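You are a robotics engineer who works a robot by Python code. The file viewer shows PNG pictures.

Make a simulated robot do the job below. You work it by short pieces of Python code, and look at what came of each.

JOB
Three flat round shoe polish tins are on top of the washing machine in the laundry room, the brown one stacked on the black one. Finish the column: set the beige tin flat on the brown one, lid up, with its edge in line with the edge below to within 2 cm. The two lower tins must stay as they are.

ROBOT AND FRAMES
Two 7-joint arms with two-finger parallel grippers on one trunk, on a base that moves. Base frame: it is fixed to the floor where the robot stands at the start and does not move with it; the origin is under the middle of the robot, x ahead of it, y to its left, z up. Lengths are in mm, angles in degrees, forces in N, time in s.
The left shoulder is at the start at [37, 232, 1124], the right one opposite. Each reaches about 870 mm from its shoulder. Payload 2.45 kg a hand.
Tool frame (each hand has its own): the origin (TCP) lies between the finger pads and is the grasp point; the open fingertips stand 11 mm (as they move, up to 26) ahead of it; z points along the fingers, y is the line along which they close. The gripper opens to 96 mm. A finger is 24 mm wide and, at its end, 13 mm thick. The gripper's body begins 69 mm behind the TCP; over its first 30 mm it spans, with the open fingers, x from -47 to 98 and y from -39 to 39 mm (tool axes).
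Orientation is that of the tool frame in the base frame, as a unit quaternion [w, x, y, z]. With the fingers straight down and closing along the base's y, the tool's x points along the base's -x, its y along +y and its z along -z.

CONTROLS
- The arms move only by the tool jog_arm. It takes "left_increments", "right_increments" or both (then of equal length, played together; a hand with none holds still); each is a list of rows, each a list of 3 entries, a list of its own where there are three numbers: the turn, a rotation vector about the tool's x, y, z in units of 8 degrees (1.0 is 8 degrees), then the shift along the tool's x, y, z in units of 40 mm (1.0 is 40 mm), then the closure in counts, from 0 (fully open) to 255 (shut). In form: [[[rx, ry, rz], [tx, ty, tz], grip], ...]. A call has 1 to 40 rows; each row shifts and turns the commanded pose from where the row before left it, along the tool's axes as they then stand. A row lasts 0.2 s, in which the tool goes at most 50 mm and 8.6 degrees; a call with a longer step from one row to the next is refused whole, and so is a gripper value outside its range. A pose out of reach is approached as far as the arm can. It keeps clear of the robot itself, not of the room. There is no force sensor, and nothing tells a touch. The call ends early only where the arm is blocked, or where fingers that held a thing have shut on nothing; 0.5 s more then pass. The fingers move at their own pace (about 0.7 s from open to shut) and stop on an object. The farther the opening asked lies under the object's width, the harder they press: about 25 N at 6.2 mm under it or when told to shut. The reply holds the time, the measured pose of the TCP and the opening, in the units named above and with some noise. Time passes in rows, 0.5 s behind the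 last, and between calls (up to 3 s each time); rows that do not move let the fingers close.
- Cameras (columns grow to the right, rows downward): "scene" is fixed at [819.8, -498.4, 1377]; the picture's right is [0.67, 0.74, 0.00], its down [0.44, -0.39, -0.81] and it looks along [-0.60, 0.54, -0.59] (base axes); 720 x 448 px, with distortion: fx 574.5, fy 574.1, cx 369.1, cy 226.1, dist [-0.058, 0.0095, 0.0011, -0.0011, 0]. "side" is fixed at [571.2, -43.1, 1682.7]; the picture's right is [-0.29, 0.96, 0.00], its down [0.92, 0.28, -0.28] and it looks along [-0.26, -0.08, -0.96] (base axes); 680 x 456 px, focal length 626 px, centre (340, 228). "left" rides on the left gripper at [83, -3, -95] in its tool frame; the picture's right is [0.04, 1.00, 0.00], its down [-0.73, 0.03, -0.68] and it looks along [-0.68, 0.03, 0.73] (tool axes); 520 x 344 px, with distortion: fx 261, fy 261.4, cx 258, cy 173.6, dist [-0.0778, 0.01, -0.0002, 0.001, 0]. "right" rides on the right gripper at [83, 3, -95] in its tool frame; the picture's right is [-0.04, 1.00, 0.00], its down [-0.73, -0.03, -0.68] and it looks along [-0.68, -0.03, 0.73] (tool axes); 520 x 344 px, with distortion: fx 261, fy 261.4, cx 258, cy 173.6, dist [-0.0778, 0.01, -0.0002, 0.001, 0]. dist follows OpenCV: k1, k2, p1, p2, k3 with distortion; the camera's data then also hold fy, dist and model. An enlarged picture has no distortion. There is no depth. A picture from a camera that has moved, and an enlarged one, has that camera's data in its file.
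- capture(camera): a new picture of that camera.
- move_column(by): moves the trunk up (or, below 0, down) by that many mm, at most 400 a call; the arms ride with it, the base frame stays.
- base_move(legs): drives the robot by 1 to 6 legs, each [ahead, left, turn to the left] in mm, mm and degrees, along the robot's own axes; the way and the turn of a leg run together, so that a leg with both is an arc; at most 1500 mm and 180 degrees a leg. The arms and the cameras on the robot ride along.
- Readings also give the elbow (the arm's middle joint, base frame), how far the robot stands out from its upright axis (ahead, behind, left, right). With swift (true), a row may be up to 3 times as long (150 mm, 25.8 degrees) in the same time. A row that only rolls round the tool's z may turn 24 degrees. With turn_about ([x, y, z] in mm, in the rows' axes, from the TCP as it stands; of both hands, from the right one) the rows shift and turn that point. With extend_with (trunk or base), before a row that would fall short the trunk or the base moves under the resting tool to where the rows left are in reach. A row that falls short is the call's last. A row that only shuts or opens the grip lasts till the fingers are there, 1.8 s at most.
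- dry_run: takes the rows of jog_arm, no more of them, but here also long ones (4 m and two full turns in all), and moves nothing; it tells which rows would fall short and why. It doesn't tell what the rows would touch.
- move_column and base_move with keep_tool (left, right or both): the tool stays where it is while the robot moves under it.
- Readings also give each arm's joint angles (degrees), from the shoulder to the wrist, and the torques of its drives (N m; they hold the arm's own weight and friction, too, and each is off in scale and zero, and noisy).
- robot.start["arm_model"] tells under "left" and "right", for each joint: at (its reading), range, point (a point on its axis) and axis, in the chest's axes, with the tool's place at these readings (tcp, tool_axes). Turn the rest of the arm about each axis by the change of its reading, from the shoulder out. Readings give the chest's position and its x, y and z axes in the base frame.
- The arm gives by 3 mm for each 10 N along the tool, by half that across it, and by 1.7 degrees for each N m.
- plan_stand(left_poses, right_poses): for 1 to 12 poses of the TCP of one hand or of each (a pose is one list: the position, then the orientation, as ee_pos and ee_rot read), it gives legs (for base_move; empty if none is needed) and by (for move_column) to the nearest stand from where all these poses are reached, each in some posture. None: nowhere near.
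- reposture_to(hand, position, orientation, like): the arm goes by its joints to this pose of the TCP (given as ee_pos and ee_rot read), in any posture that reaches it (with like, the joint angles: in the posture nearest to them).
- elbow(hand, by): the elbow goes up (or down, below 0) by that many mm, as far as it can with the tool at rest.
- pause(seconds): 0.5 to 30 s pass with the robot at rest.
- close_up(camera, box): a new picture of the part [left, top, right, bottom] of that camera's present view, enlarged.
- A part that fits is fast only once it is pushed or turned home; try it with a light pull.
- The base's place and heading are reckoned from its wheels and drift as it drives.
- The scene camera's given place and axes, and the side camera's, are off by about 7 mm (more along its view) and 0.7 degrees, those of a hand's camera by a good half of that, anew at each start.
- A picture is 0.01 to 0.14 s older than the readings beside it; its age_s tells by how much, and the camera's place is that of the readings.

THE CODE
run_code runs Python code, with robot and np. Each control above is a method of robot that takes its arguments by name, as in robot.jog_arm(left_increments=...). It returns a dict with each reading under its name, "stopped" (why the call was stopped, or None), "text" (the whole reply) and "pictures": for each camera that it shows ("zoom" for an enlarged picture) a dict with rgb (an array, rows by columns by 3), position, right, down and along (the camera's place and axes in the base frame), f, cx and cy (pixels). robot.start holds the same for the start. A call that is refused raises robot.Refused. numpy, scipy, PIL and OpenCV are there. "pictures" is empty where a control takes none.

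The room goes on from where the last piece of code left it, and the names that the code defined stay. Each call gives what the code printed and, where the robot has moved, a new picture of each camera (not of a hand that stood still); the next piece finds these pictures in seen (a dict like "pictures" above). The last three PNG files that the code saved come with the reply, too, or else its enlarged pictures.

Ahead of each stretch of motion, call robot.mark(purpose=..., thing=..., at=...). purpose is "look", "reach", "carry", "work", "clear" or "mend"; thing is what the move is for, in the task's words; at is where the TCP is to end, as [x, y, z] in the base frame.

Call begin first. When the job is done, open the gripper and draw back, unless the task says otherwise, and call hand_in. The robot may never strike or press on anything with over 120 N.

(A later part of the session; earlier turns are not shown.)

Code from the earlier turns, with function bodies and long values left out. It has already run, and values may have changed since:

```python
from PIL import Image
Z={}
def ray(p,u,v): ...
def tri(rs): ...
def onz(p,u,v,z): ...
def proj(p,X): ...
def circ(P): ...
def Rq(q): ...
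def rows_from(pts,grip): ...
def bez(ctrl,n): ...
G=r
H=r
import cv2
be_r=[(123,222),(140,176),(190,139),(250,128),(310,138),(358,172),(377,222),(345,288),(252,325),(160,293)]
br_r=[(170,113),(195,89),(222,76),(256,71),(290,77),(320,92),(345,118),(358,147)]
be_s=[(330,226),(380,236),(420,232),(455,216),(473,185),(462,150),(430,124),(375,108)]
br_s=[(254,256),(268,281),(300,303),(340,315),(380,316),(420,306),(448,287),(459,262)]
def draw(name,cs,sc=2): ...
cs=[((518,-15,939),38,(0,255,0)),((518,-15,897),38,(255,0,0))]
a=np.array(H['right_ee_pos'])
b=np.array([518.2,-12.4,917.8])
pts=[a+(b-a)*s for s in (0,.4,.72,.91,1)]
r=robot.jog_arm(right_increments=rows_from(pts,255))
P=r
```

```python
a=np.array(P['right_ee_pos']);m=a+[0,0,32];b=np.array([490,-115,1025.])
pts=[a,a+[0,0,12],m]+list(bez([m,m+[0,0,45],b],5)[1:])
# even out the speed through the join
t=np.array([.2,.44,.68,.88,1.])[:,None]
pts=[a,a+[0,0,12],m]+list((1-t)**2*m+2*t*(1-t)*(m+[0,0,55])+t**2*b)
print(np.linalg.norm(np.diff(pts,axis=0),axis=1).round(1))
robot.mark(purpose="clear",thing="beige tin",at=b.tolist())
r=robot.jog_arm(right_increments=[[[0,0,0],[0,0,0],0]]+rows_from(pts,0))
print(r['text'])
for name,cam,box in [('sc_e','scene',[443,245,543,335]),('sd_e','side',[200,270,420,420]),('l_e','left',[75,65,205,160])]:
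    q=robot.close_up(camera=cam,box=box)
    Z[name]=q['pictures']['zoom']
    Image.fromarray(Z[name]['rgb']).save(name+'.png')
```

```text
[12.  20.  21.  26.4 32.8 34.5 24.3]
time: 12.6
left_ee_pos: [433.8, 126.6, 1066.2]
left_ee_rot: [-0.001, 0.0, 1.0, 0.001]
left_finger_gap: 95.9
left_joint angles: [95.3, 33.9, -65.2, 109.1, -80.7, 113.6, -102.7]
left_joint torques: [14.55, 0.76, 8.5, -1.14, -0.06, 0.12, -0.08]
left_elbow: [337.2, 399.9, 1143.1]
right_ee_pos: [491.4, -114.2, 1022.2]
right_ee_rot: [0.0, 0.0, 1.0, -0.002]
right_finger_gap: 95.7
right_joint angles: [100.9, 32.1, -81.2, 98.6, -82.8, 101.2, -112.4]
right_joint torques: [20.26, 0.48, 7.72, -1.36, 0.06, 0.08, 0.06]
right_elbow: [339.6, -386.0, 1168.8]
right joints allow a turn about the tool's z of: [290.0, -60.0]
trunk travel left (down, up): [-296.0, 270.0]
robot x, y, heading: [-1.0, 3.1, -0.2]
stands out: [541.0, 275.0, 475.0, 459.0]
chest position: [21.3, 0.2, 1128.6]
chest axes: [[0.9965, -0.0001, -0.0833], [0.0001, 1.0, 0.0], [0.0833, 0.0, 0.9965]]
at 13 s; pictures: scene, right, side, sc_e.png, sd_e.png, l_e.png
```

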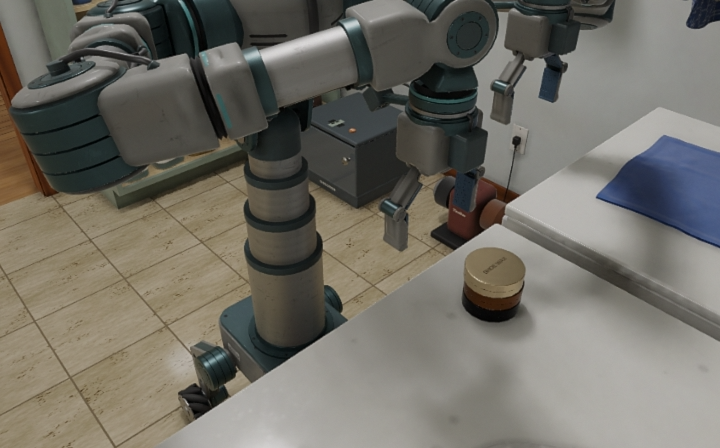

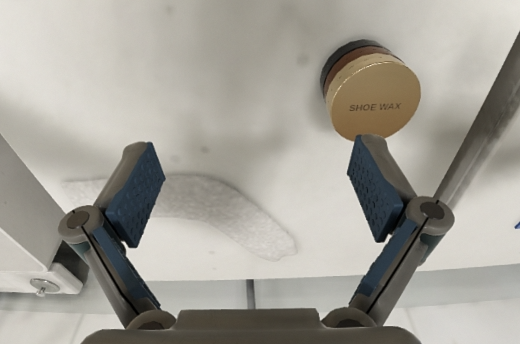

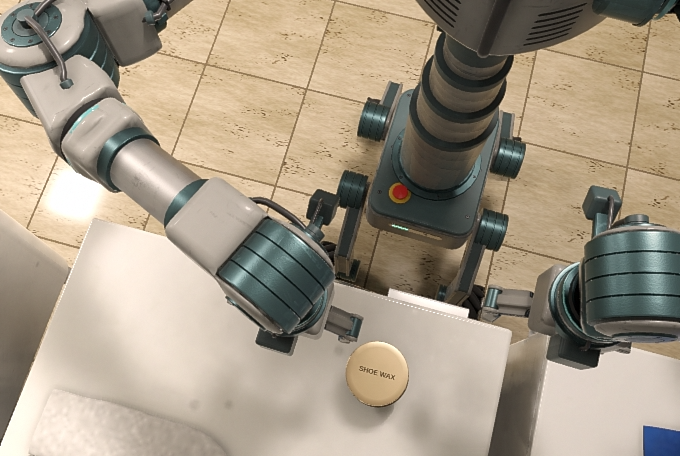

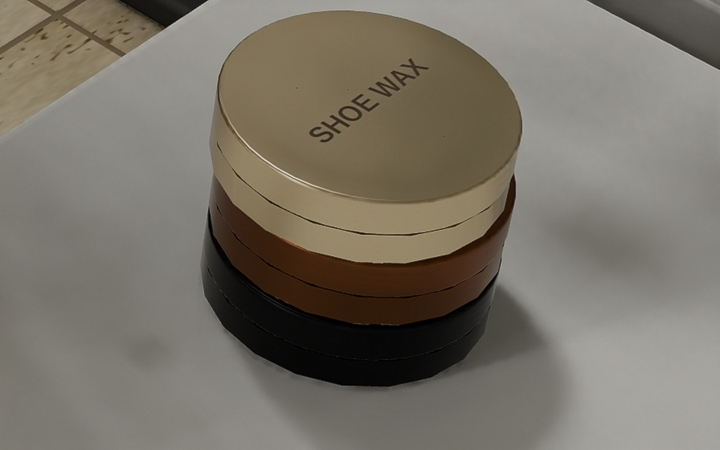

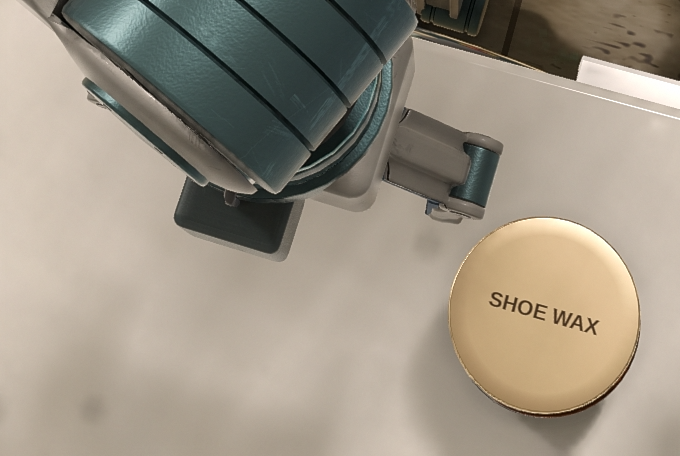

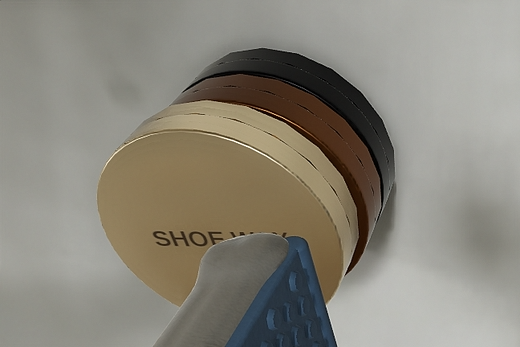

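```python
c1=circ([onz(Z['sd_e'],*q,918.5) for q in [(449,314),(544,217),(640,314),(544,412)]])
c0=circ([onz(Z['sd'],*q,896.5) for q in [(454,320),(547,226),(640,320),(547,416)]])
print(c0,c1,np.linalg.norm(c1[0]-c0[0]))
```

```text
(array([520.74549386,  -9.61849056]), np.float64(37.33896838583645), np.float64(0.08077397348889967)) (array([520.03192059, -12.17762039]), np.float64(37.310453236456986), np.float64(0.07283898395465374)) 2.6567522079368358
at 13 s; pictures: none, as the robot has not moved
```

Request:
hand_in()

```text
Handed in.
```

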